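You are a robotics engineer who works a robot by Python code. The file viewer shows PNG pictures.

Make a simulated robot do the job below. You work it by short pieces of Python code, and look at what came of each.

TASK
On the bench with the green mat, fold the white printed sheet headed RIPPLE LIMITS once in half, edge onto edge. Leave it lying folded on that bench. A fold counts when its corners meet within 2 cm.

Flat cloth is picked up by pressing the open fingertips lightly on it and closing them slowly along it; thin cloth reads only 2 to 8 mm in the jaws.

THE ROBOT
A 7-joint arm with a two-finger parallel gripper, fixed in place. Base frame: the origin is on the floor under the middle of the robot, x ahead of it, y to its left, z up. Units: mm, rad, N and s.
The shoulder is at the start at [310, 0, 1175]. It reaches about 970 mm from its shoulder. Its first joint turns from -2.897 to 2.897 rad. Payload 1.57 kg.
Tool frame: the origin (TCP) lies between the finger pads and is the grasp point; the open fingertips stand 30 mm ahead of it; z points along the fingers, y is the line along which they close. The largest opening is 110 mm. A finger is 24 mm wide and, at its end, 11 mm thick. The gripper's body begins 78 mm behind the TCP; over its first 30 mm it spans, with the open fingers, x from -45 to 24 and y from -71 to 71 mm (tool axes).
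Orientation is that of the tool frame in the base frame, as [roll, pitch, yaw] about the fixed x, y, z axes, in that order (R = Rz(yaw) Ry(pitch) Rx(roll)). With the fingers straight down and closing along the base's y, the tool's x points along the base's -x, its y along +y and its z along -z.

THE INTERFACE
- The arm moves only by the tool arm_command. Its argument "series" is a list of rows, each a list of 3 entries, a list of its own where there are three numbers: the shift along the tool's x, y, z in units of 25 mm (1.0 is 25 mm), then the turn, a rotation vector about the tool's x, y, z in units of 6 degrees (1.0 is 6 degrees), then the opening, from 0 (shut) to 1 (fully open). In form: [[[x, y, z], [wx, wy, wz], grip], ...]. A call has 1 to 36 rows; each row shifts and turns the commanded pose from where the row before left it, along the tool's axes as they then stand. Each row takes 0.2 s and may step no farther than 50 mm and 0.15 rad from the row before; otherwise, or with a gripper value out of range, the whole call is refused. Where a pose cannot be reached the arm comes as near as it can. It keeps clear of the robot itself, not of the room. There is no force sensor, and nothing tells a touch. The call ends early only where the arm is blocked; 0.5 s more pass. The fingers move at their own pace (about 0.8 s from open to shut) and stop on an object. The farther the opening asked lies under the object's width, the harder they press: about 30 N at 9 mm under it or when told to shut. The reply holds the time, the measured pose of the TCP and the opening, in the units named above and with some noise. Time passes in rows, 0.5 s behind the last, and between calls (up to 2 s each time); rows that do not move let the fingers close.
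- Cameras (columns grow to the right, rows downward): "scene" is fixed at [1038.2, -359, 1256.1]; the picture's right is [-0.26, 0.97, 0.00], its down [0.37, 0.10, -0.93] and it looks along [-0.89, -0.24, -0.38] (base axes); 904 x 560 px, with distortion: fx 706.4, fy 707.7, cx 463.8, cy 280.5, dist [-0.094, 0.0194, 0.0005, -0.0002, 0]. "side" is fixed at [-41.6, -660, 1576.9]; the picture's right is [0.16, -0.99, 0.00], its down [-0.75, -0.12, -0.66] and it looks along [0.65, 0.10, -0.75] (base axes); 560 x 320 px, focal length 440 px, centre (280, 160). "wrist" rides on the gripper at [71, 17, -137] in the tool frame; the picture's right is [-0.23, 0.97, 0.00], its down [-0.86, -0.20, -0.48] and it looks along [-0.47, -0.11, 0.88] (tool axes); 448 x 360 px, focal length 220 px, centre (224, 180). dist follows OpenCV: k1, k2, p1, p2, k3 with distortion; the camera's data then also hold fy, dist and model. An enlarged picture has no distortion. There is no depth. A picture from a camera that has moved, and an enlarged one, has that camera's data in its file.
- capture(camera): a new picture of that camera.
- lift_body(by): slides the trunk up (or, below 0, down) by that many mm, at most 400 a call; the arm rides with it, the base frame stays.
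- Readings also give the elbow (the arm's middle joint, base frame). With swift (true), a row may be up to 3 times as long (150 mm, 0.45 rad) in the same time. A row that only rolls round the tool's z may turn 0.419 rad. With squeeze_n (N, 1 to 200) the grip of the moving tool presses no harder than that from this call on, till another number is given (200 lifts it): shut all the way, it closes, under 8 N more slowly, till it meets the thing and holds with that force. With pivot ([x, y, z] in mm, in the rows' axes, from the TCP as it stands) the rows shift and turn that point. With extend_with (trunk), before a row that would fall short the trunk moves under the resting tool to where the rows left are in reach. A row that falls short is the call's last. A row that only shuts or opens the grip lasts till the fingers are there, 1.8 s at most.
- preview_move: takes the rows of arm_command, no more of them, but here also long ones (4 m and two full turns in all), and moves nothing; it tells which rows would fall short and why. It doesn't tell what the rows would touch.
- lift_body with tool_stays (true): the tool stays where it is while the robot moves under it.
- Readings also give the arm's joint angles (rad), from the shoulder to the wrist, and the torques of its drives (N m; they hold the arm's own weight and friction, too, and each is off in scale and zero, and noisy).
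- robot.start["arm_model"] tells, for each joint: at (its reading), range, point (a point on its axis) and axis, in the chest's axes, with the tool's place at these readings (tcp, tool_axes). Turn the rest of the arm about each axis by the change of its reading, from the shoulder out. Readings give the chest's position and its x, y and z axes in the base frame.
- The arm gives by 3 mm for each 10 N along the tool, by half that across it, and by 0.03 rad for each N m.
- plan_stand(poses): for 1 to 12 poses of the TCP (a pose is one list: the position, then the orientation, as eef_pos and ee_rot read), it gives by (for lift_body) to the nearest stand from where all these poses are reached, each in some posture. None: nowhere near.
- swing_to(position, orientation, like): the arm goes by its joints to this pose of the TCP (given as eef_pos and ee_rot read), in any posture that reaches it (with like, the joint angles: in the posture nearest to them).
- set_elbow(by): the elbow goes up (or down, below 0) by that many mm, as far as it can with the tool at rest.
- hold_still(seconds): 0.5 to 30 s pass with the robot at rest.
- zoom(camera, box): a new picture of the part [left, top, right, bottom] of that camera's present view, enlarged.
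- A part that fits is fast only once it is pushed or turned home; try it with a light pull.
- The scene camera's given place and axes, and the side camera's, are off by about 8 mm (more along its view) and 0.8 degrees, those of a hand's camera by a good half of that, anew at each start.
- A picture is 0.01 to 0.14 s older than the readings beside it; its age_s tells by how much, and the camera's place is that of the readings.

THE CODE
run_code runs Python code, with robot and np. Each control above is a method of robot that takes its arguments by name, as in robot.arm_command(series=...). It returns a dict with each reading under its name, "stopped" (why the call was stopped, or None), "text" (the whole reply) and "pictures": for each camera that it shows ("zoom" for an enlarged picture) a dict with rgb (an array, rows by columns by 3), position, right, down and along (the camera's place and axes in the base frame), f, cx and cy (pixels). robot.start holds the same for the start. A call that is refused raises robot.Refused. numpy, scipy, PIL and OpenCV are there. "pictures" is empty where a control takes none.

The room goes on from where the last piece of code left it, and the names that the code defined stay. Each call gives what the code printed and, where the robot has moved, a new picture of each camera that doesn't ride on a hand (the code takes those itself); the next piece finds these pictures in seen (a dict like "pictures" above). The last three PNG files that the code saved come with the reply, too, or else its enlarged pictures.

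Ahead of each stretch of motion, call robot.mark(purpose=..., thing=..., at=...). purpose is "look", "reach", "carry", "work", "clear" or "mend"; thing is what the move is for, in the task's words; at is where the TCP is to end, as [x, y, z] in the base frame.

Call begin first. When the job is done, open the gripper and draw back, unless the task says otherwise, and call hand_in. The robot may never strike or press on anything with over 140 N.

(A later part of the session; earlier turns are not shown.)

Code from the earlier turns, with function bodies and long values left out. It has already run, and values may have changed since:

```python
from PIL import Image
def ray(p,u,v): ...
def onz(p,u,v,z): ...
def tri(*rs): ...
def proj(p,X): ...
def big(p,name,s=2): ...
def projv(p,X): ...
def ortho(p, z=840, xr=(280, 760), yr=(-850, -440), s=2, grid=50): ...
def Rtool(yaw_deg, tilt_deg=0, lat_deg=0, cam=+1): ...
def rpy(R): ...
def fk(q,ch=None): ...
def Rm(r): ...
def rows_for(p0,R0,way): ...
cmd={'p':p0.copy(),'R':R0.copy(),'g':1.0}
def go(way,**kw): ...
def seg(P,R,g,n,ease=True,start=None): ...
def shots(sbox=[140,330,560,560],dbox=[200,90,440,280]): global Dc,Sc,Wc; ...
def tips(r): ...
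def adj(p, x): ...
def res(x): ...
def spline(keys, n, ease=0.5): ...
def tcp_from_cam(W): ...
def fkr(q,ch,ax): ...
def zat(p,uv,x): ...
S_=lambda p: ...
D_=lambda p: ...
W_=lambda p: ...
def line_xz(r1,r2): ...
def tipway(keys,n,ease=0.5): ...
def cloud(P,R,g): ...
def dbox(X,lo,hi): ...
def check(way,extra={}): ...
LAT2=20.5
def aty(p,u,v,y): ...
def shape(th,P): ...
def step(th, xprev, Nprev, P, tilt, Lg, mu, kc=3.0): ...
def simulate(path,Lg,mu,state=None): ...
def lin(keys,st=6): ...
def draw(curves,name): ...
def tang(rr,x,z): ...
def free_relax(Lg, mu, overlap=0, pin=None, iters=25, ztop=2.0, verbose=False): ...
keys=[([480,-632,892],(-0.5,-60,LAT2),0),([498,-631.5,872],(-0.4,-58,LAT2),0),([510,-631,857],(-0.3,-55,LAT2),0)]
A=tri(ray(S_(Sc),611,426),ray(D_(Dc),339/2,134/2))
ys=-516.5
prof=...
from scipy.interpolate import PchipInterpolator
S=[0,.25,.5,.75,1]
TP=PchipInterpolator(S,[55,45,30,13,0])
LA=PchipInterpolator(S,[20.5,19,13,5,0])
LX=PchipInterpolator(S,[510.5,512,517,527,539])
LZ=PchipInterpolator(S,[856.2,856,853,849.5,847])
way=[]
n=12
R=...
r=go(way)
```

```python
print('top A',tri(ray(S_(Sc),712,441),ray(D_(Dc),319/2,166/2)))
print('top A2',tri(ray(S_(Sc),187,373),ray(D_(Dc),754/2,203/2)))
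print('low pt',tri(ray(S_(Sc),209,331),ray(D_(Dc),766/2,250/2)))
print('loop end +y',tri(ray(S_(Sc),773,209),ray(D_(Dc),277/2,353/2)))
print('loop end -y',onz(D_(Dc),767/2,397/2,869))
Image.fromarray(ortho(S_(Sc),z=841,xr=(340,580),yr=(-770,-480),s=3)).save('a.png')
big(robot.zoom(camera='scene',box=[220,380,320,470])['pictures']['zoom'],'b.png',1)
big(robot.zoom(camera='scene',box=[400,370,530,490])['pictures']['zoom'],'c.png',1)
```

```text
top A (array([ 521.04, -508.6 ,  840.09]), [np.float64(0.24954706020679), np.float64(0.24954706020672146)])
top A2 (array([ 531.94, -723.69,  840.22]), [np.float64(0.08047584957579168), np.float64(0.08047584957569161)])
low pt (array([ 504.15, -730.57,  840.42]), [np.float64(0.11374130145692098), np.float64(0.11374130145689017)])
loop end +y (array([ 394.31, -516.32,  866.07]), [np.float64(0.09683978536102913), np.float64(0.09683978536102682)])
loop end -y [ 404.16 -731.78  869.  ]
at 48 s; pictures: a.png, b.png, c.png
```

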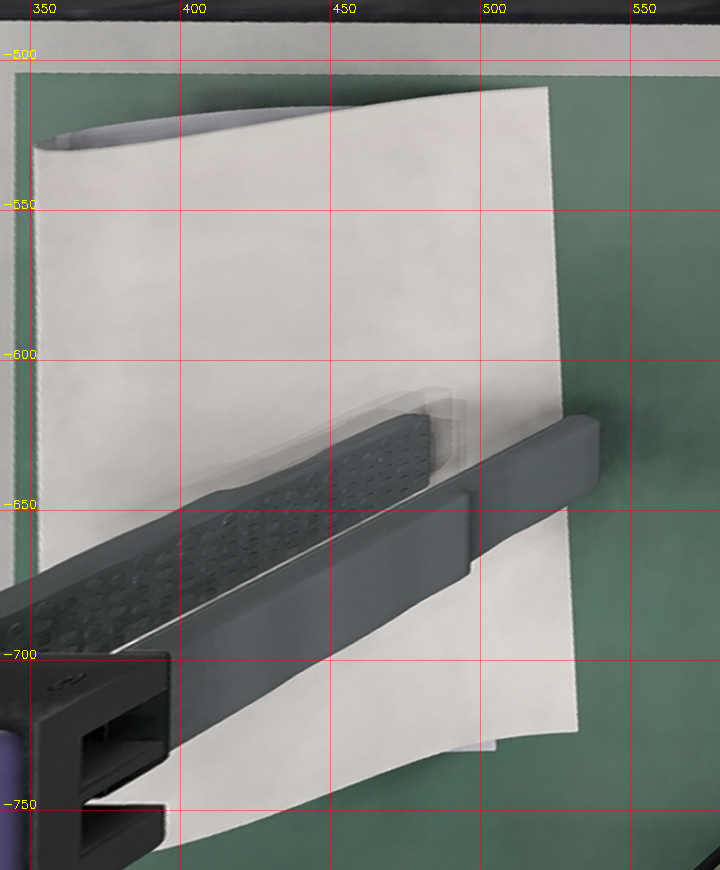

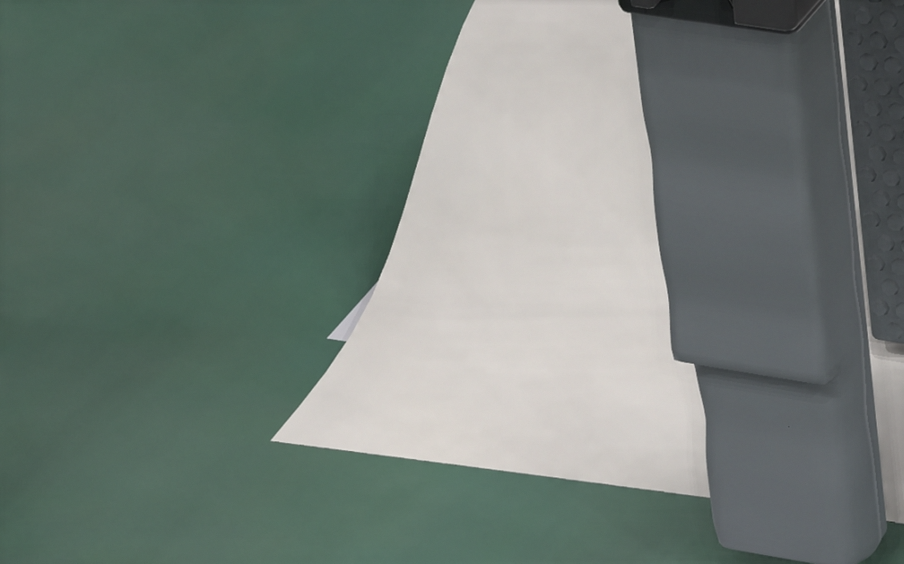

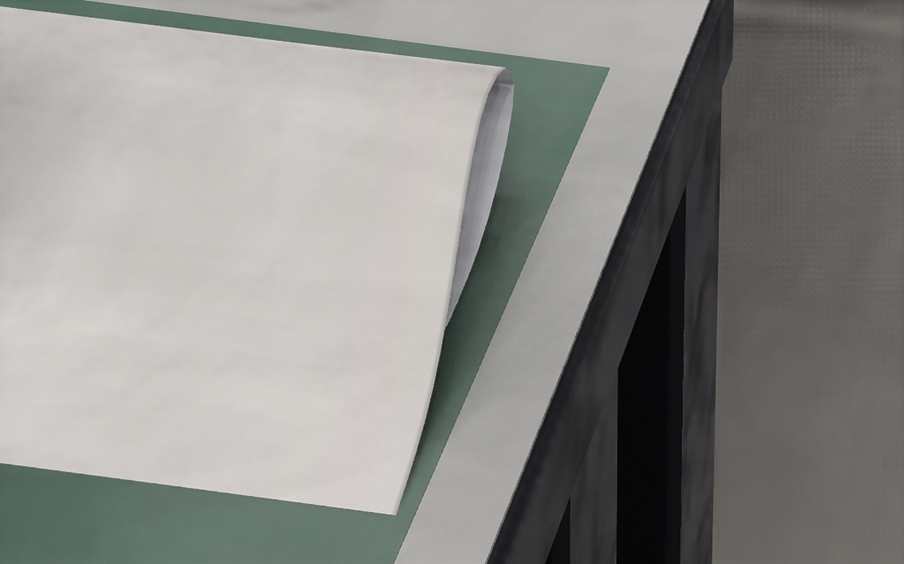

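```python
robot.mark(purpose='clear',thing='white printed sheet RIPPLE LIMITS',at=[517,-624,895])
r=go(seg(cmd['p']+[0,0,18],cmd['R'],0.4,4));shots(sbox=[170,300,530,525],dbox=[200,140,420,290])
```

```text
t 49.0 pos [517.7, -624.6, 896.3] err [ 0.7  -0.72  1.3 ] roterr(deg) [-0.06  0.15  0.03] open 44.0 stopped None tq [-1.26, 27.95, 8.81, 0.35, 0.33, -0.12, -0.29]
at 49 s; pictures: scene, side, a.png, b.png, c.png
```

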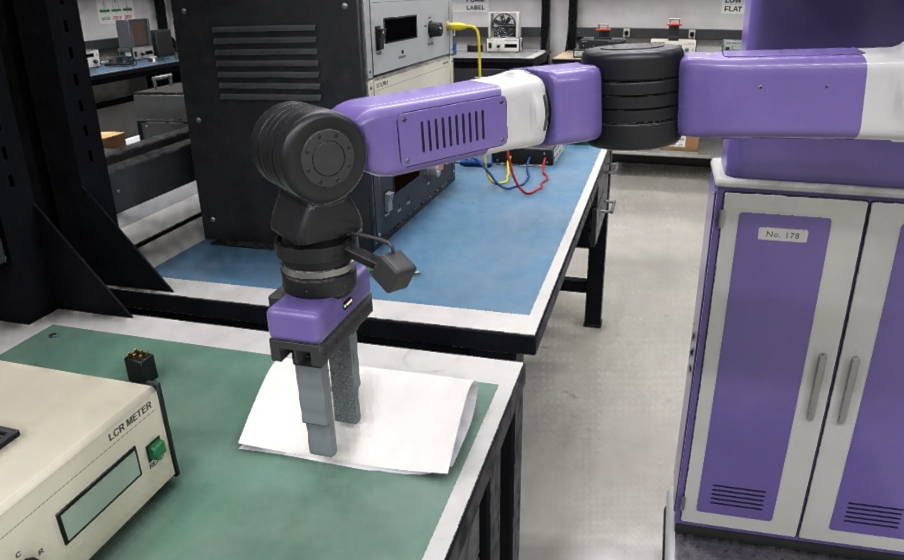

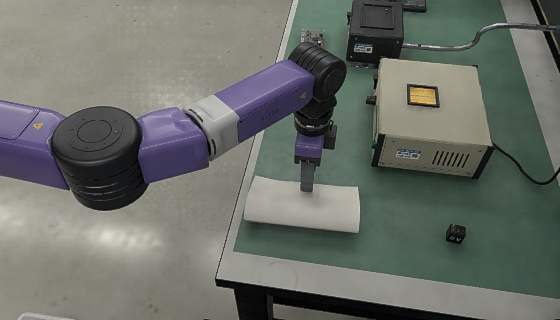

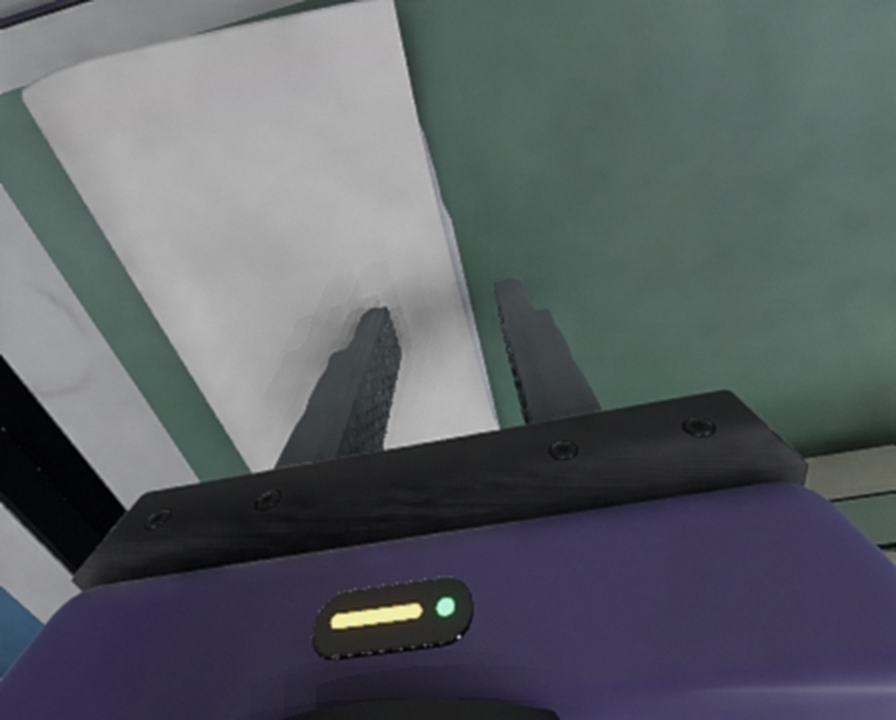

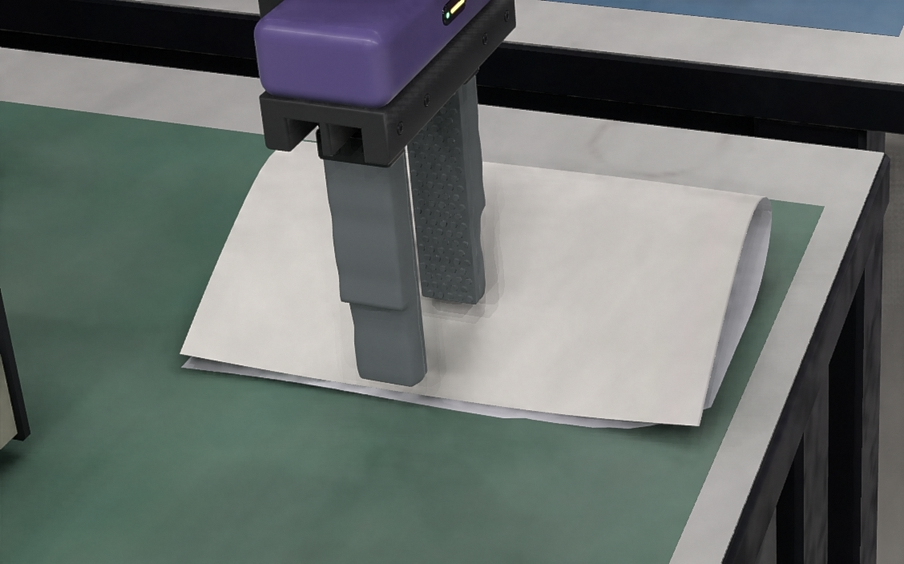

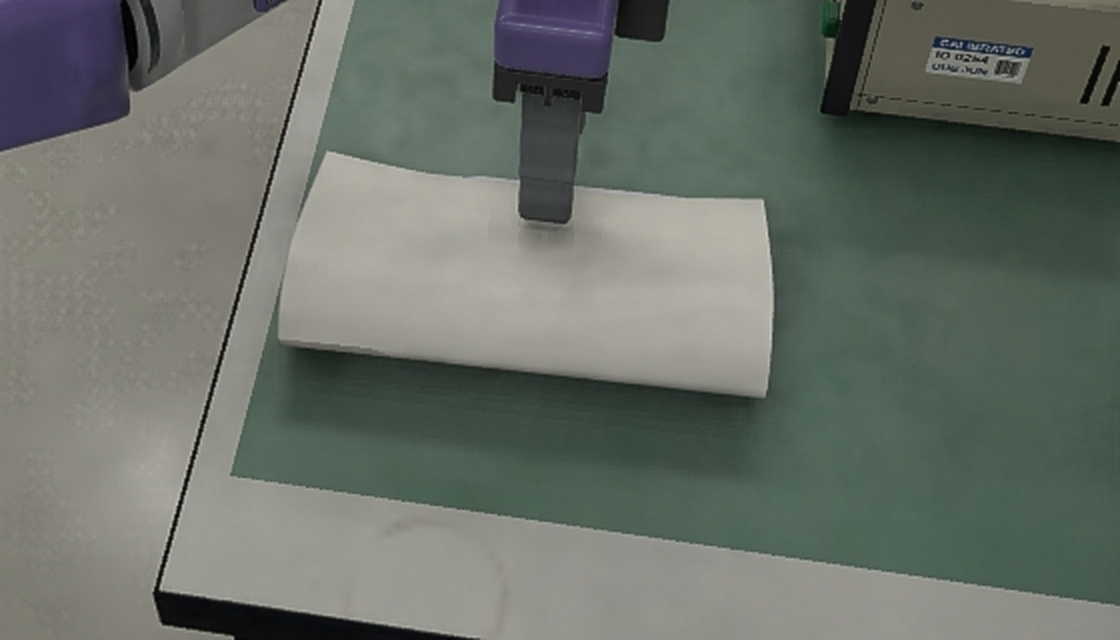

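```python
print('top A',tri(ray(S_(Sc),699,426),ray(D_(Dc),328/2,152/2),ray(W_(Wc),393/2,1)))
print('top A2',tri(ray(S_(Sc),180,353),ray(D_(Dc),763/2,199/2)))
print('low B',onz(S_(Sc),181,367,840.8))
print('edge mid',line_xz(ray(S_(Sc),480,404),ray(W_(Wc),448/2,245/2)))
print('low edge mid',line_xz(ray(S_(Sc),480,415),ray(W_(Wc),456/2,245/2)))
print('loop end +y',tri(ray(S_(Sc),768,199),ray(D_(Dc),279/2,340/2)))
Dz=robot.zoom(camera='side',box=[235,160,375,240])['pictures']['zoom']
za=robot.zoom(camera='scene',box=[400,370,530,490])['pictures']['zoom']
zb=robot.zoom(camera='scene',box=[225,350,425,480])['pictures']['zoom']
zc=robot.zoom(camera='wrist',box=[140,100,290,220])['pictures']['zoom']
big(za,'a.png',1);big(zb,'b.png',1);big(zc,'c.png',2)
print('tip',np.array(r['eef_pos'])+30*Rm(r['ee_rot'])[:,2])
for uv in [(180,353),(200,305),(220,257),(240,207),(262,165),(274,151)]: print(aty(S_(Sc),*uv,-729))
```

```text
top A (array([ 523.83, -513.47,  848.13]), [np.float64(0.46653233953835654), np.float64(0.8173195617893794), np.float64(1.2331027760780366)])
top A2 (array([ 529.45, -727.27,  847.42]), [np.float64(0.10448024478001887), np.float64(0.10448024478026323)])
low B [ 529.67 -727.79  840.8 ]
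edge mid (array([ 522.6 , -601.76,  840.88]), array([ 522.6 , -600.34,  840.88]))
low edge mid (array([ 525.94, -600.53,  838.4 ]), array([ 525.94, -601.76,  838.4 ]))
loop end +y (array([ 397.16, -517.43,  872.56]), [np.float64(0.48915955253087723), np.float64(0.48915955253091586)])
tip [ 517.62 -624.63  866.3 ]
[ 527.26 -729.    845.65]
[ 509.59 -729.    856.9 ]
[ 491.32 -729.    868.53]
[ 472.22 -729.    881.43]
[ 451.73 -729.    890.45]
[ 441.08 -729.    891.6 ]
at 49 s; pictures: a.png, b.png, c.png
```

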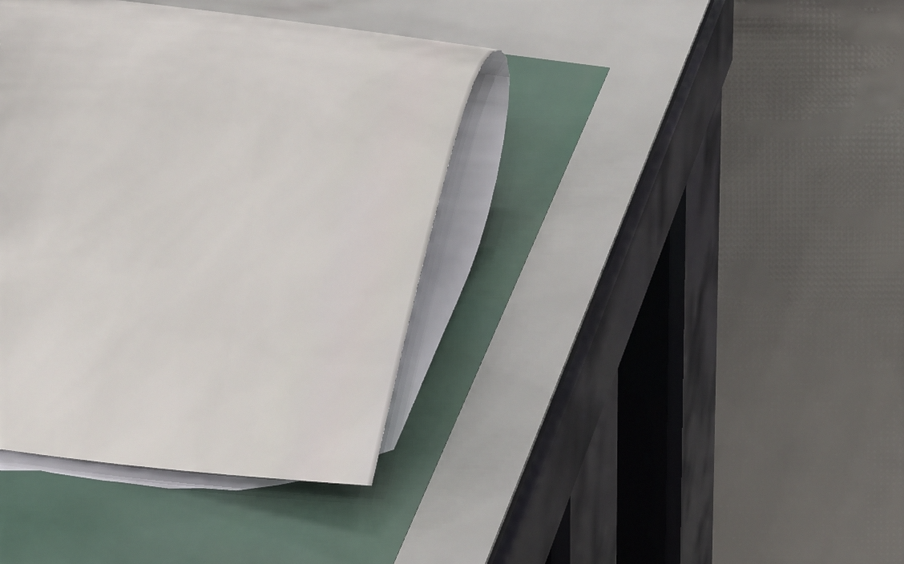

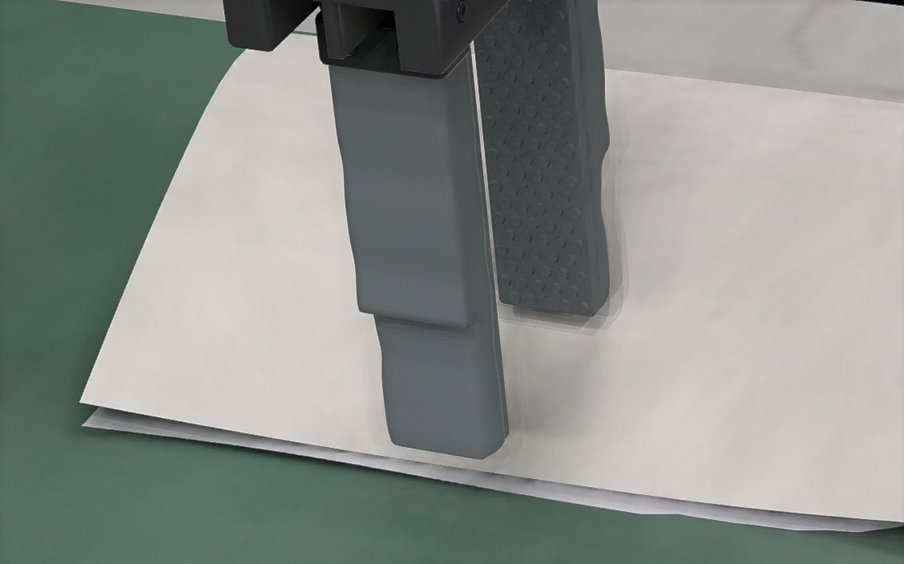

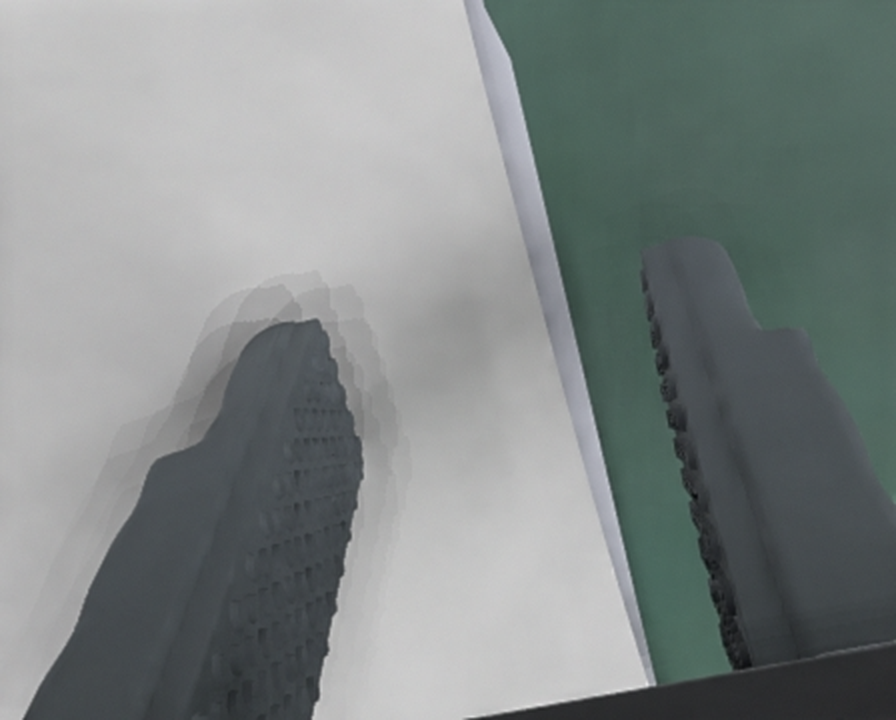

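```python
YW=-0.3;YY=-624
def pinpose(Q,tilt,o):
    # Q: outer tip edge of the +x finger
    R=Rtool(YW,-tilt,0);Pt=np.array([Q[0],YY,Q[1]])-R[:,1]*(o/2+11)
    return (Pt-30*R[:,2],R,o/110)
way=[]
for i in range(1,8):
    s=i/7;o=44-38*s;zz=865+(844.5-865)*(0.5*s+0.5*(3*s*s-2*s**3));xu=495+2*s
    way.append(pinpose((xu+o+11,zz),0,o))
Q=(514,842)
for t,o in [(5,6),(12,9.5),(19,13),(25,17),(29,22),(31.5,28),(32,34),(32,40),(32,46),(32,52),(32,58),(32,64),(31.5,70),(31,76),(30.5,81),(30,85)]:
    way.append(pinpose(Q,t,o))
check(way[5::3])
print(robot.preview_move(series=rows_for(cmd['p'],cmd['R'],way))['text'])
robot.mark(purpose='work',thing='white printed sheet RIPPLE LIMITS',at=way[-1][0].tolist())
r=go(way);shots(sbox=[170,300,530,525],dbox=[200,140,420,290])
```

```text
[ 502. -624.  847.] 0.1  green:6(fing-) blue:242(body) lcr:77(body)
[ 499. -624.  845.] 0.09  green:2(fing+) blue:265(body) lcr:76(body)
[ 495. -624.  853.] 0.2  green:2(fing+) blue:260(fing-) lcr:75(body)
[ 488. -624.  858.] 0.36  green:2(fing+) blue:247(fing-) lcr:75(body)
[ 480. -624.  863.] 0.53  green:2(fing+) blue:234(fing-) lcr:75(body)
[ 472. -624.  867.] 0.69  green:2(fing+) blue:219(fing-) lcr:76(body)
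every row is in reach
t 54.2 pos [483.5, -624.5, 896.2] err [ 0.83 -0.66  1.47] roterr(deg) [0.   0.34 0.37] open 85.5 stopped None tq [-0.45, 30.07, 6.77, -1.67, -0.14, -0.64, -0.28]
at 54 s; pictures: scene, side, a.png, b.png, c.png
```

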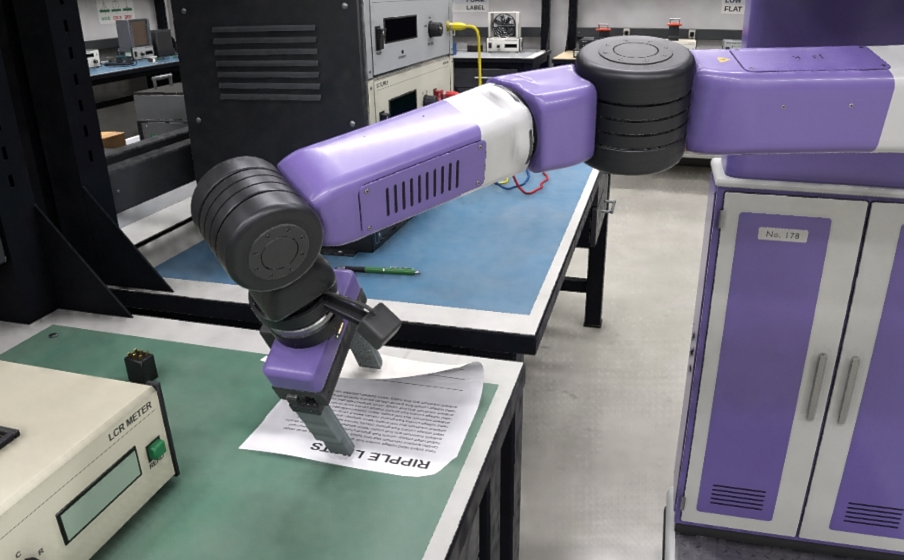

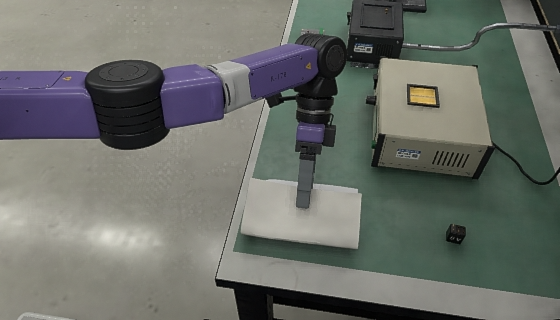

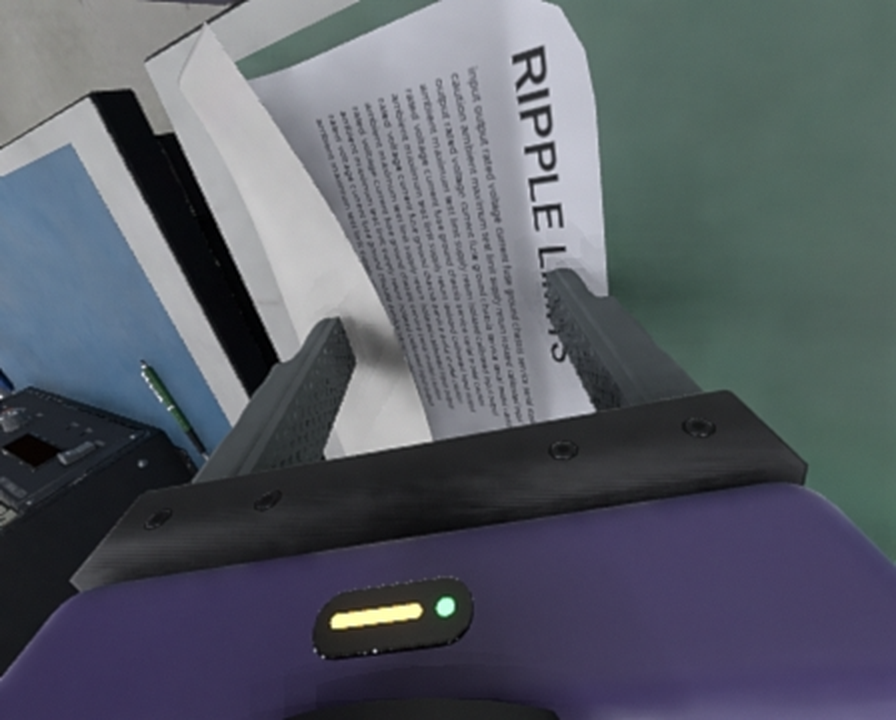

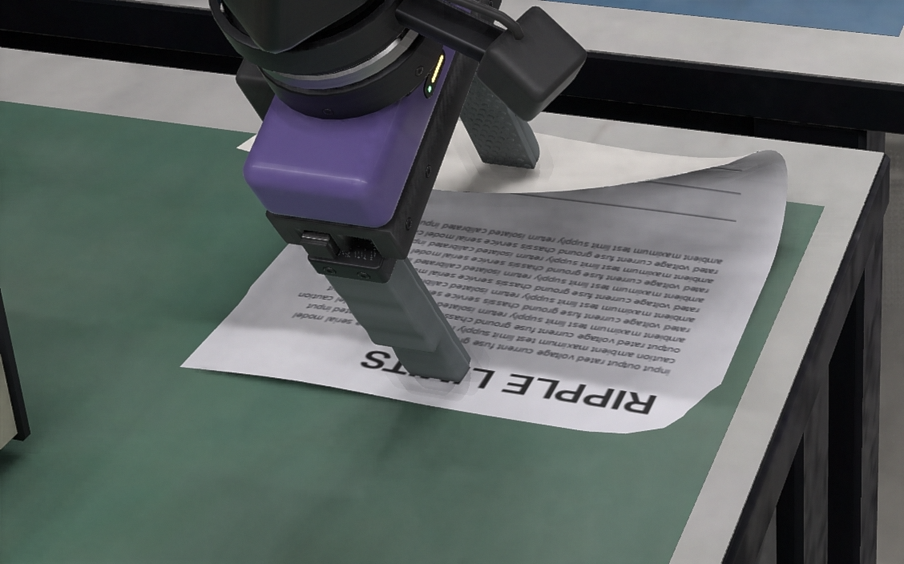

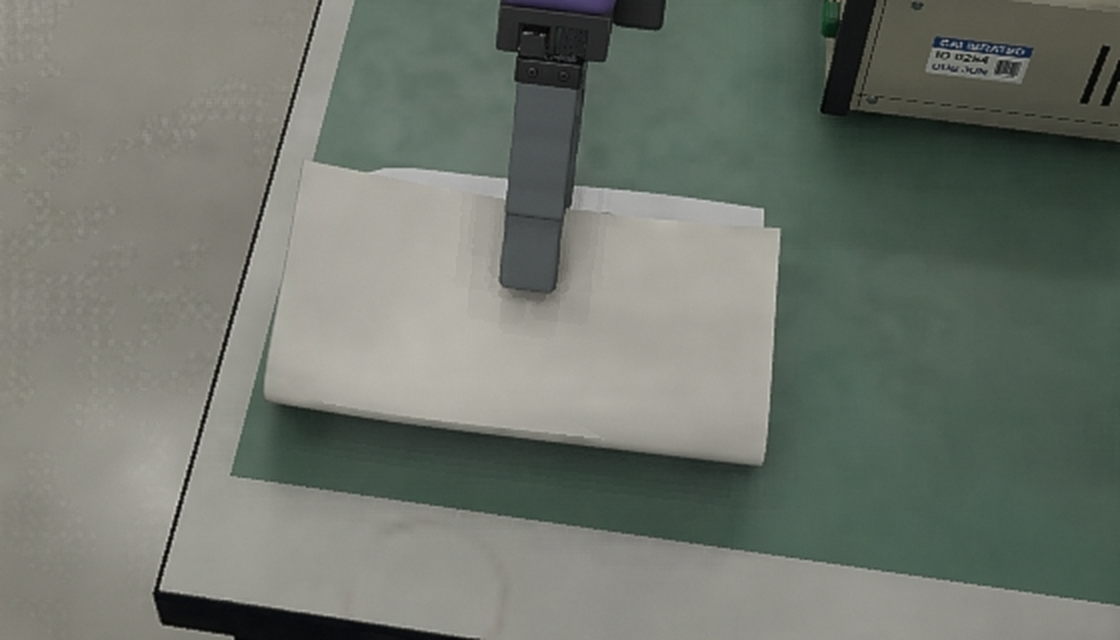

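```python
Rr=Rm(r['ee_rot']);Ptn=np.array(r['eef_pos'])+30*Rr[:,2];U=Ptn-Rr[:,1]*r['opening']/2;print('U',U,'Q',Ptn+Rr[:,1]*(r['opening']/2+11))
print('top A',tri(ray(D_(Dc),303/2,160/2),ray(W_(Wc),207/2,23/2)))
print('top A2',tri(ray(S_(Sc),237,148),ray(D_(Dc),780/2,229/2)))
print('edge mid',line_xz(ray(S_(Sc),480,192),ray(W_(Wc),402/2,345/2)),line_xz(ray(D_(Dc),500/2,199/2),ray(W_(Wc),402/2,345/2)))
print('low B',tri(ray(S_(Sc),181,367),ray(D_(Dc),764/2,209/2)),'header',onz(S_(Sc),540,423,840.8),onz(W_(Wc),605/2,250/2,840.8))
print('loop end +y',tri(ray(S_(Sc),785,163),ray(D_(Dc),264/2,395/2)))
Image.fromarray(ortho(W_(Wc),z=841,xr=(300,580),yr=(-770,-480),s=3)).save('a.png')
big(robot.zoom(camera='scene',box=[330,335,500,440])['pictures']['zoom'],'b.png',1)
print('pin tip by picture',zat(S_(Sc),(462,383),512))
```

```text
U [ 431.45 -624.56  891.91] Q [ 514.73 -624.46  843.16]
top A (array([ 459.41, -518.62,  922.76]), [np.float64(1.0658138637930397), np.float64(1.0658138637928234)])
top A2 (array([ 467.19, -729.8 ,  906.84]), [np.float64(0.11523735429166133), np.float64(0.11523735429173498)])
edge mid (array([ 469.85, -619.52,  902.7 ]), array([ 469.85, -617.59,  902.7 ])) (array([ 468.4 , -605.12,  901.15]), array([ 468.4 , -618.54,  901.15]))
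low B (array([ 528.91, -728.5 ,  840.18]), [np.float64(0.13732925134259852), np.float64(0.13732925134269844)]) header [ 527.76 -575.02  840.8 ] [ 526.63 -607.58  840.8 ]
loop end +y (array([ 367.54, -517.14,  874.26]), [np.float64(0.29220449506389784), np.float64(0.29220449506390506)])
pin tip by picture [ 512.   -613.84  840.95]
at 54 s; pictures: a.png, b.png
```

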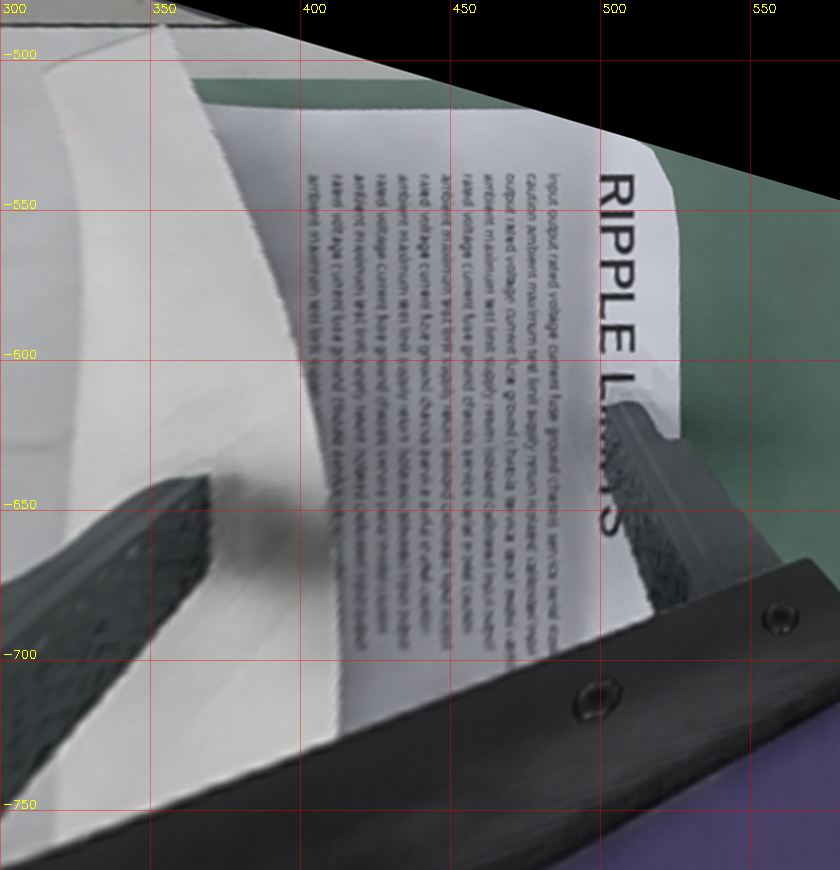

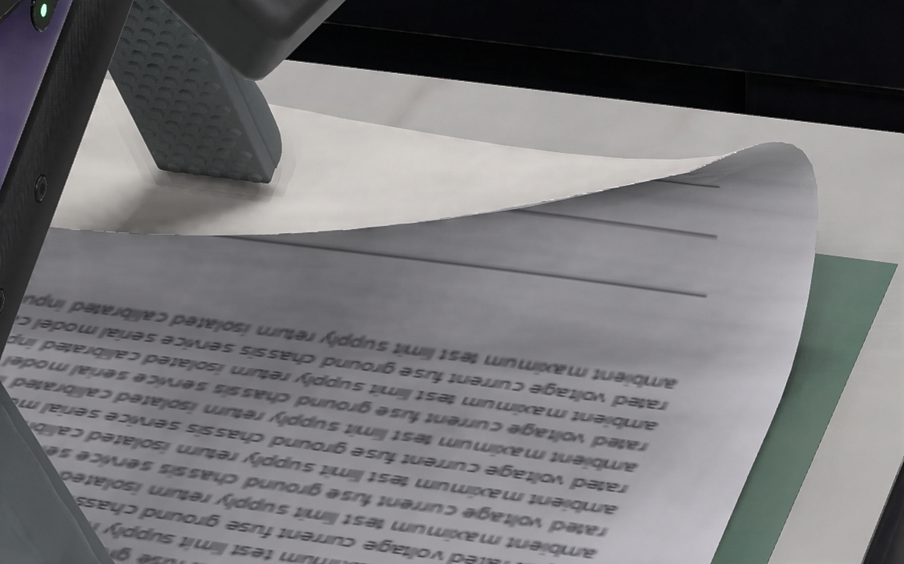

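```python
def upose(U,tilt,o,y=None,yaw=None):
    R=Rtool(YW if yaw is None else yaw,-tilt,0);Pt=np.array([U[0],YY if y is None else y,U[1]])+R[:,1]*o/2
    return (Pt-30*R[:,2],R,o/110)
K=np.array([[430.8,890,30,85],[440,885,19,75],[458,876,7,63],[476,865,0.5,53],[486,853,0,44]])
f=PchipInterpolator(np.linspace(0,1,5),K);way=[]
for i in range(1,13):
    a=f(i/12);way.append(upose(a[:2],a[2],85-41*i/12))
check(way[::3])
robot.mark(purpose='mend',thing='white printed sheet RIPPLE LIMITS',at=way[-1][0].tolist())
r=go(way);shots(sbox=[170,300,530,525],dbox=[200,140,420,290])
```

```text
[ 470. -624.  871.] 0.74  green:7(fing+) blue:213(fing-) lcr:75(body)
[ 480. -624.  873.] 0.65  green:21(fing+) blue:222(fing-) lcr:76(body)
[ 495. -624.  870.] 0.56  green:27(fing+) blue:239(fing-) lcr:77(body)
[ 505. -624.  861.] 0.46  green:20(fing+) blue:251(fing-) lcr:76(body)
t 57.0 pos [506.8, -625.1, 884.9] err [-1.2  -0.98  1.9 ] roterr(deg) [-0.06  0.44  0.31] open 44.0 stopped None tq [-0.91, 28.21, 8.85, 0.37, 0.23, 0.04, -0.26]
at 57 s; pictures: scene, side, a.png, b.png, c.png
```

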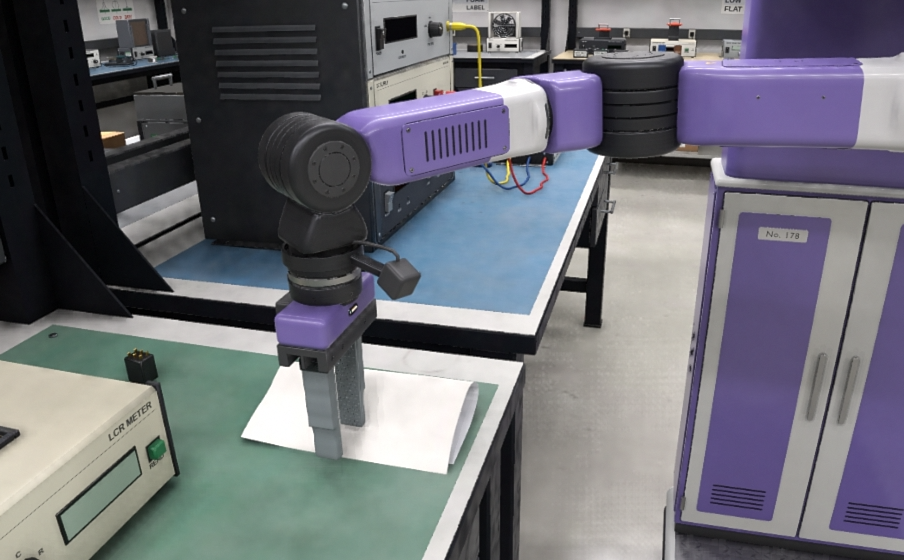

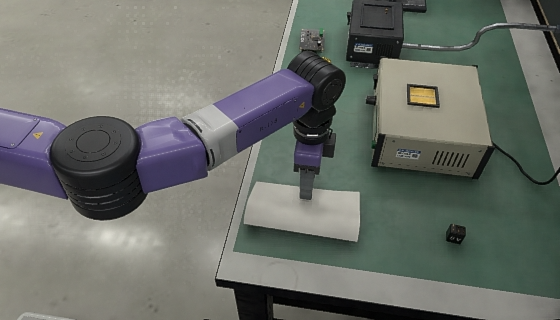

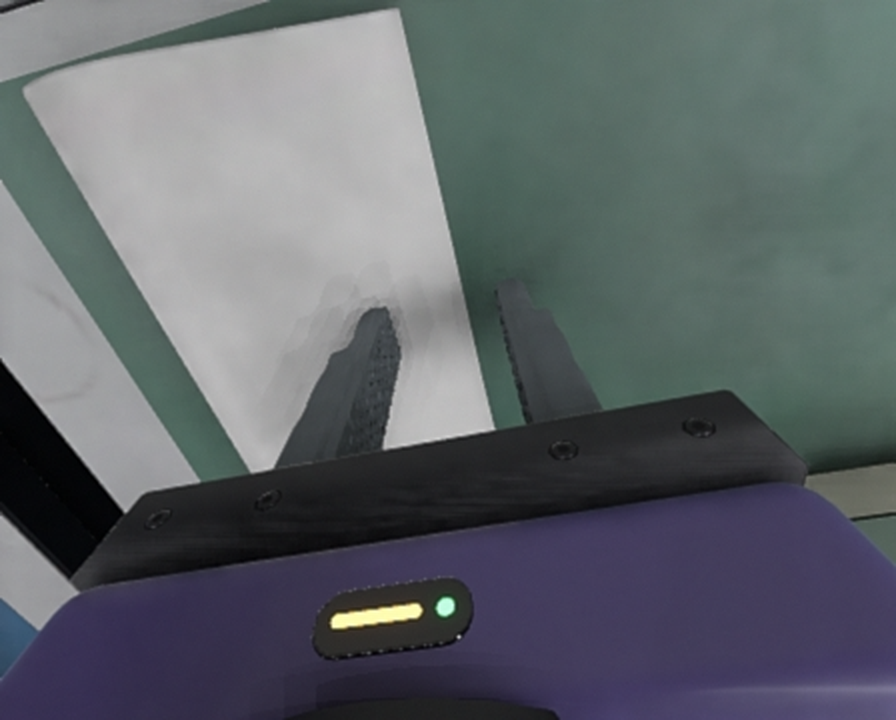

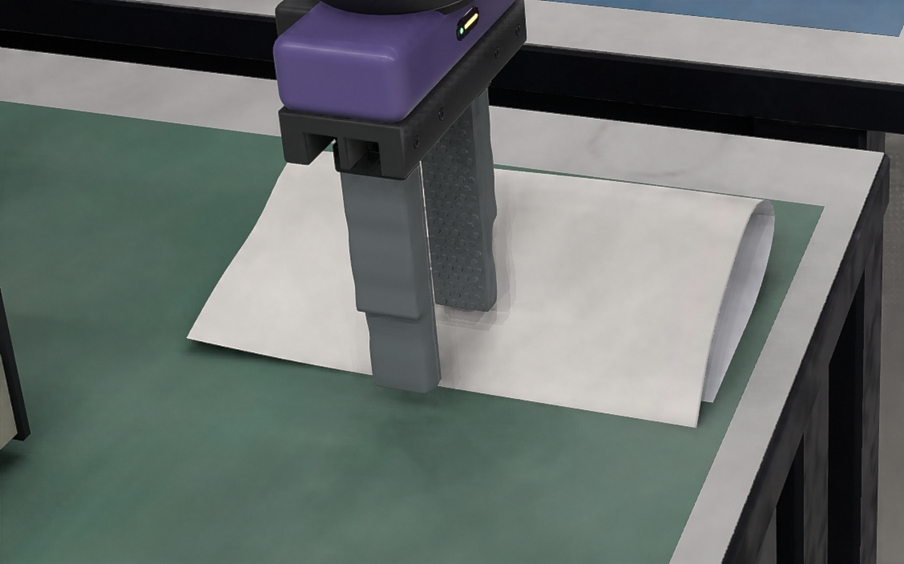

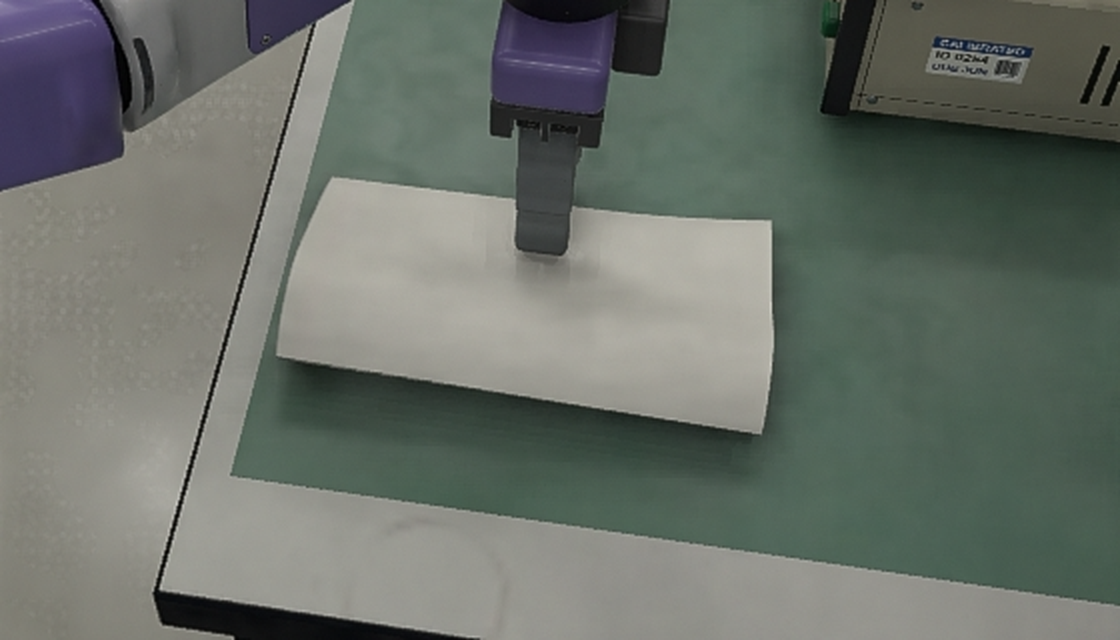

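```python
print('top A',tri(ray(S_(Sc),696,428),ray(D_(Dc),332/2,178/2),ray(W_(Wc),399/2,9/2)))
print('top A2',tri(ray(S_(Sc),187,338),ray(D_(Dc),772/2,220/2)))
print('edge mid',line_xz(ray(S_(Sc),480,393),ray(W_(Wc),452/2,245/2)))
print('low side',onz(S_(Sc),713,403,840.6),onz(S_(Sc),735,345,840.8))
print('loop end +y',tri(ray(S_(Sc),772,203),ray(D_(Dc),277/2,356/2)),'-y',onz(D_(Dc),762/2,433/2,869))
big(robot.zoom(camera='scene',box=[400,370,530,490])['pictures']['zoom'],'a.png',1)
big(robot.zoom(camera='scene',box=[225,350,425,480])['pictures']['zoom'],'b.png',1)
big(robot.zoom(camera='wrist',box=[0,0,280,225])['pictures']['zoom'],'c.png',2)
```

```text
top A (array([ 515.15, -516.91,  839.68]), [np.float64(0.2893756047138883), np.float64(0.8088930337201308), np.float64(0.9297484309009432)])
top A2 (array([ 518.02, -731.82,  846.19]), [np.float64(0.3763572754930199), np.float64(0.37635727549316084)])
edge mid (array([ 515.63, -604.72,  840.46]), array([ 515.63, -598.29,  840.46]))
low side [ 499.54 -514.49  840.6 ] [ 460.94 -516.01  840.8 ]
loop end +y (array([ 391.9 , -517.15,  867.58]), [np.float64(0.29962260047998), np.float64(0.2996226004799648)]) -y [ 385.92 -730.46  869.  ]
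at 57 s; pictures: a.png, b.png, c.png
```

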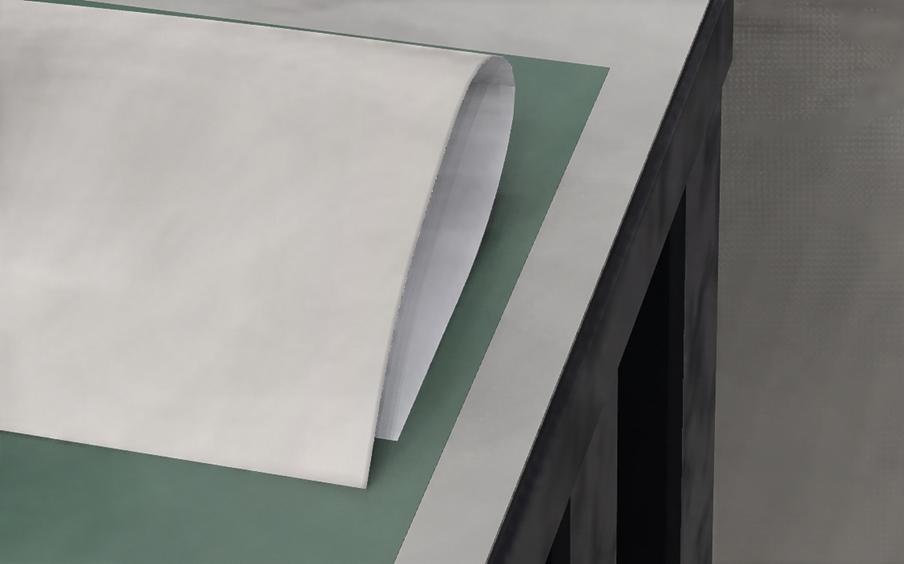

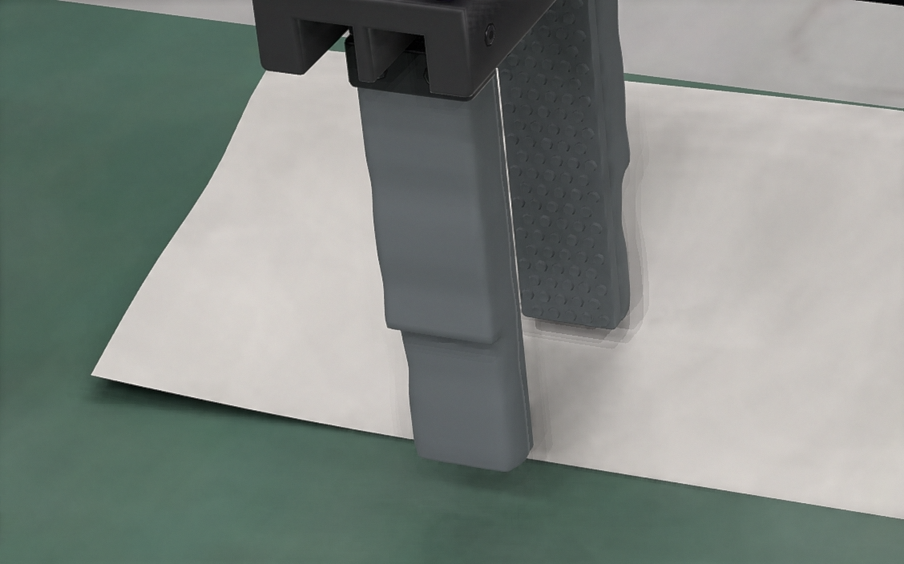

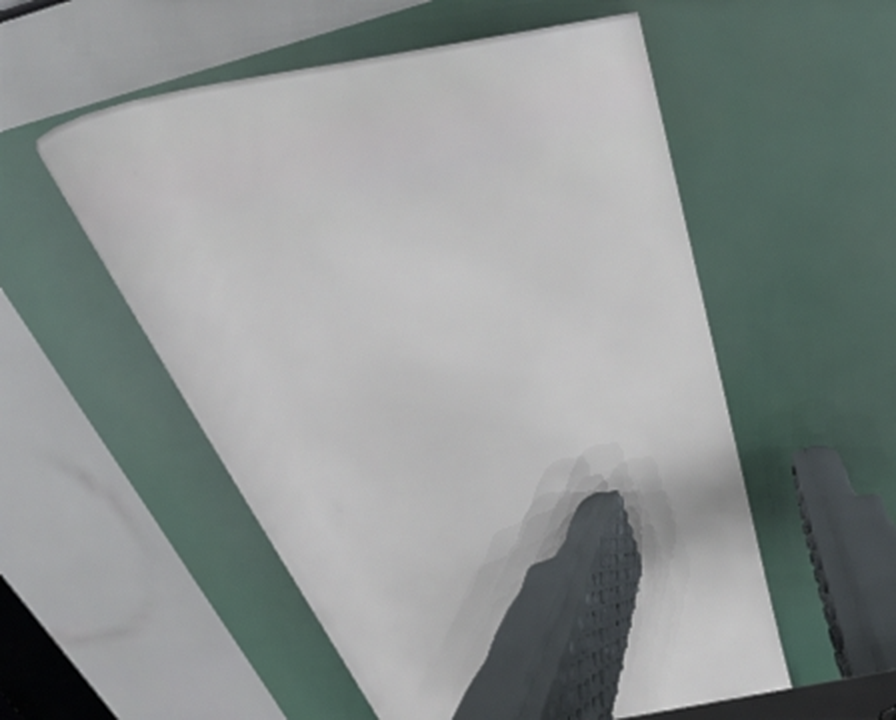

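```python
K=np.array([[486,853],[488,860],[492,863.5],[495.5,864]])
f=PchipInterpolator(np.linspace(0,1,4),K);way=[]
for i in range(1,8):
    s=i/7;way.append(upose(f(s),0,44-38*s,y=-624+2.5*s))
YY=-621.5
robot.mark(purpose='mend',thing='white printed sheet RIPPLE LIMITS',at=way[-1][0].tolist())
r=go(way);shots(sbox=[170,300,530,525],dbox=[200,140,420,290])
```

```text
t 58.9 pos [498.0, -622.0, 895.3] err [-0.5  -0.48  1.3 ] roterr(deg) [-0.23 -0.15  0.31] open 5.6 stopped None tq [-1.12, 27.2, 9.1, 0.41, 0.27, 0.06, -0.24]
at 59 s; pictures: scene, side, a.png, b.png, c.png
```

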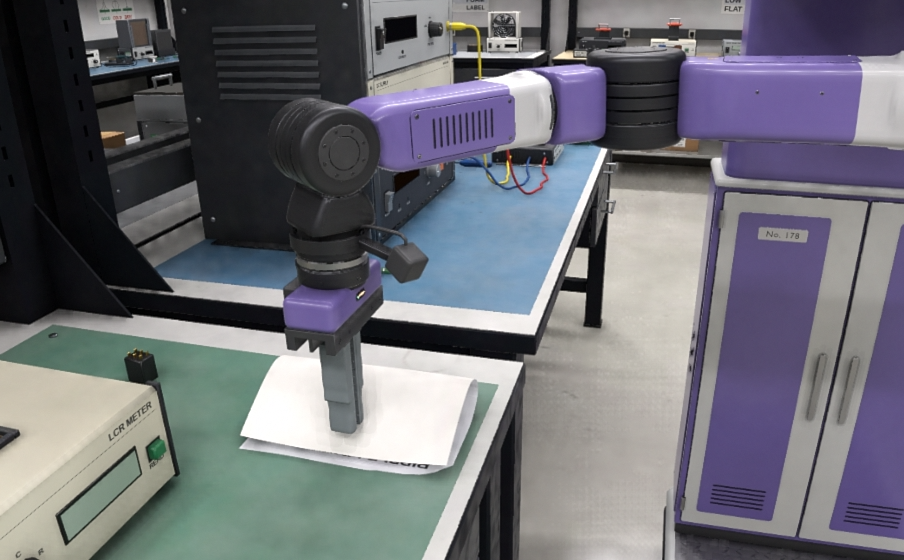

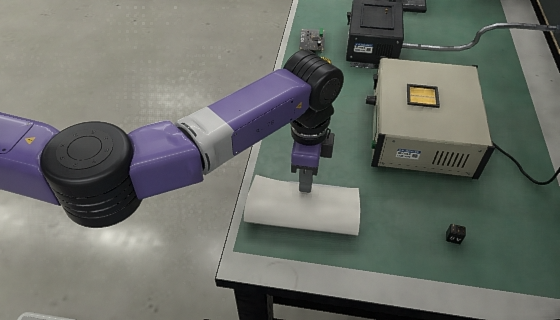

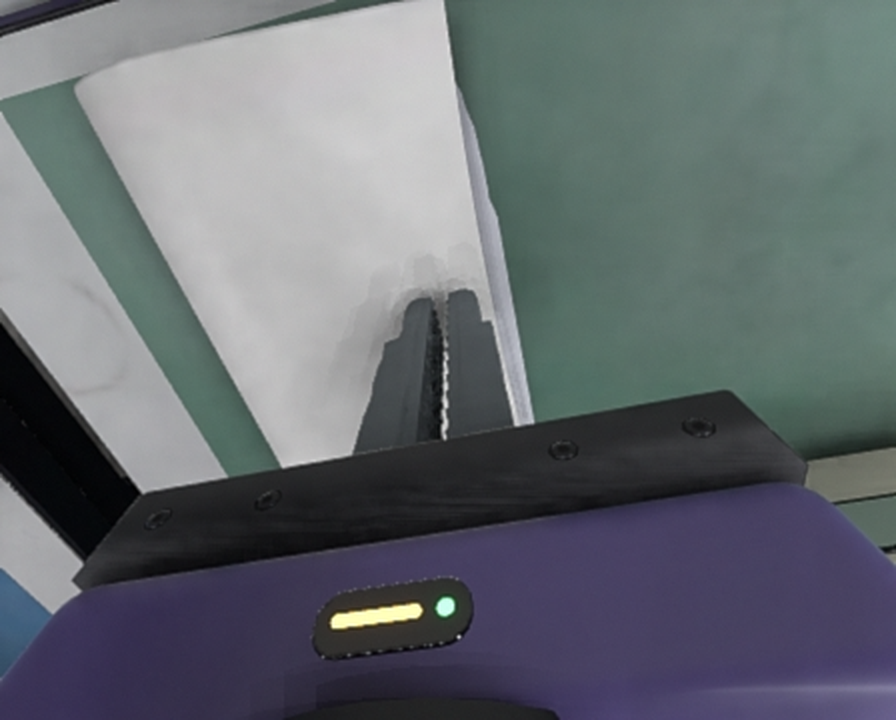

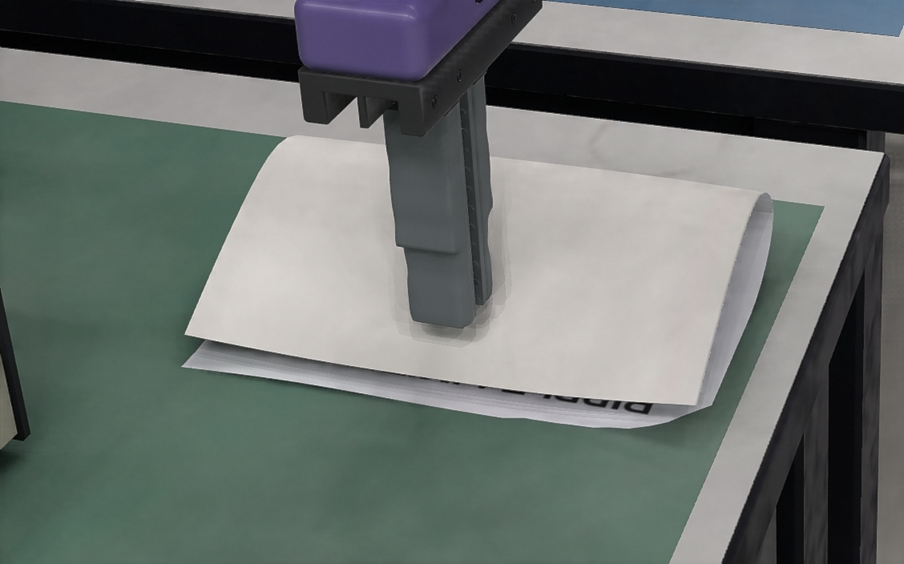

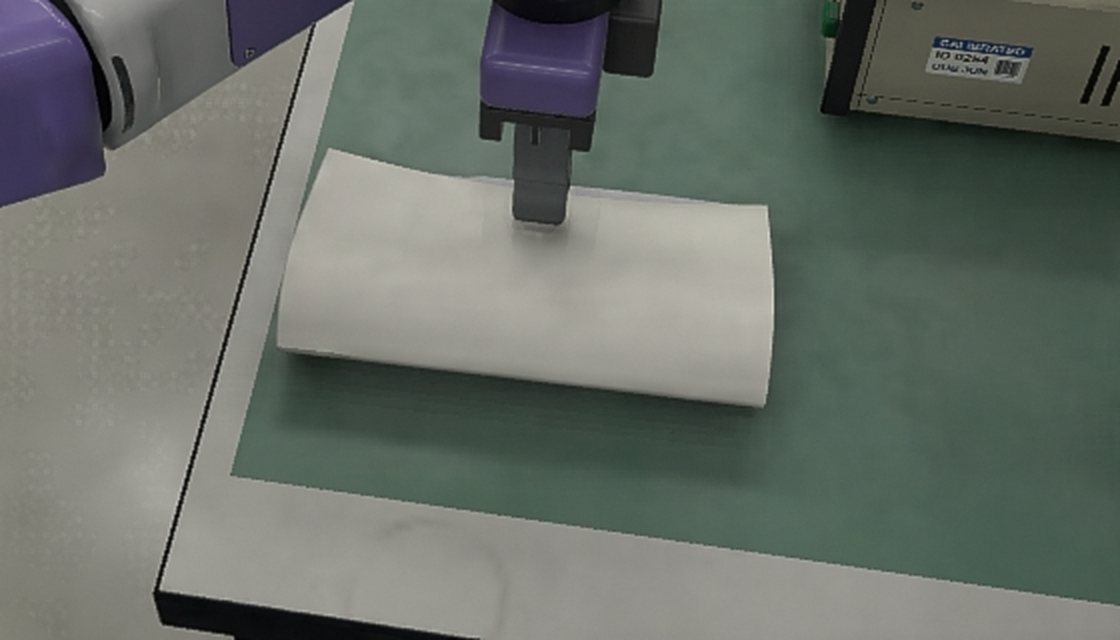

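```python
A=tri(ray(S_(Sc),696,404),ray(D_(Dc),329/2,149/2));A2=tri(ray(S_(Sc),184,334),ray(D_(Dc),767/2,206/2))
em=line_xz(ray(S_(Sc),480,381),ray(W_(Wc),479/2,245/2))[0]
print(A,A2,em,'low B',onz(S_(Sc),181,367,840.6))
sl=np.hypot(em[0]-484.2,865.3-em[2]);xe=484.2+sl;print('edge when flat',xe)
dx=float(np.clip(527-xe,0,6));print('dx',dx)
way=[]
for s,zz,o in [(.3,860,6),(.6,854,0),(.85,848,0),(1,843.5,0),(1,839.5,0)]:
    way.append(upose((495.5+dx*s,zz),0,o))
Q=(495.5+dx+11,838.3)
for t in (4,11,19,26,32,35): way.append(pinpose(Q,t,0))
print(Q,robot.preview_move(series=rows_for(cmd['p'],cmd['R'],way))['text'])
```

```text
(array([ 520.54, -514.58,  855.42]), [np.float64(0.36412191472766425), np.float64(0.3641219147276028)]) (array([ 522.43, -729.08,  851.4 ]), [np.float64(0.1992277933223112), np.float64(0.19922779332224208)]) [ 516.96 -603.68  847.24] low B [ 529.42 -727.97  840.6 ]
edge when flat 521.6042148858104
dx 5.395785114189607
(511.8957851141896, 838.3) every row is in reach
at 59 s; pictures: scene, side
```

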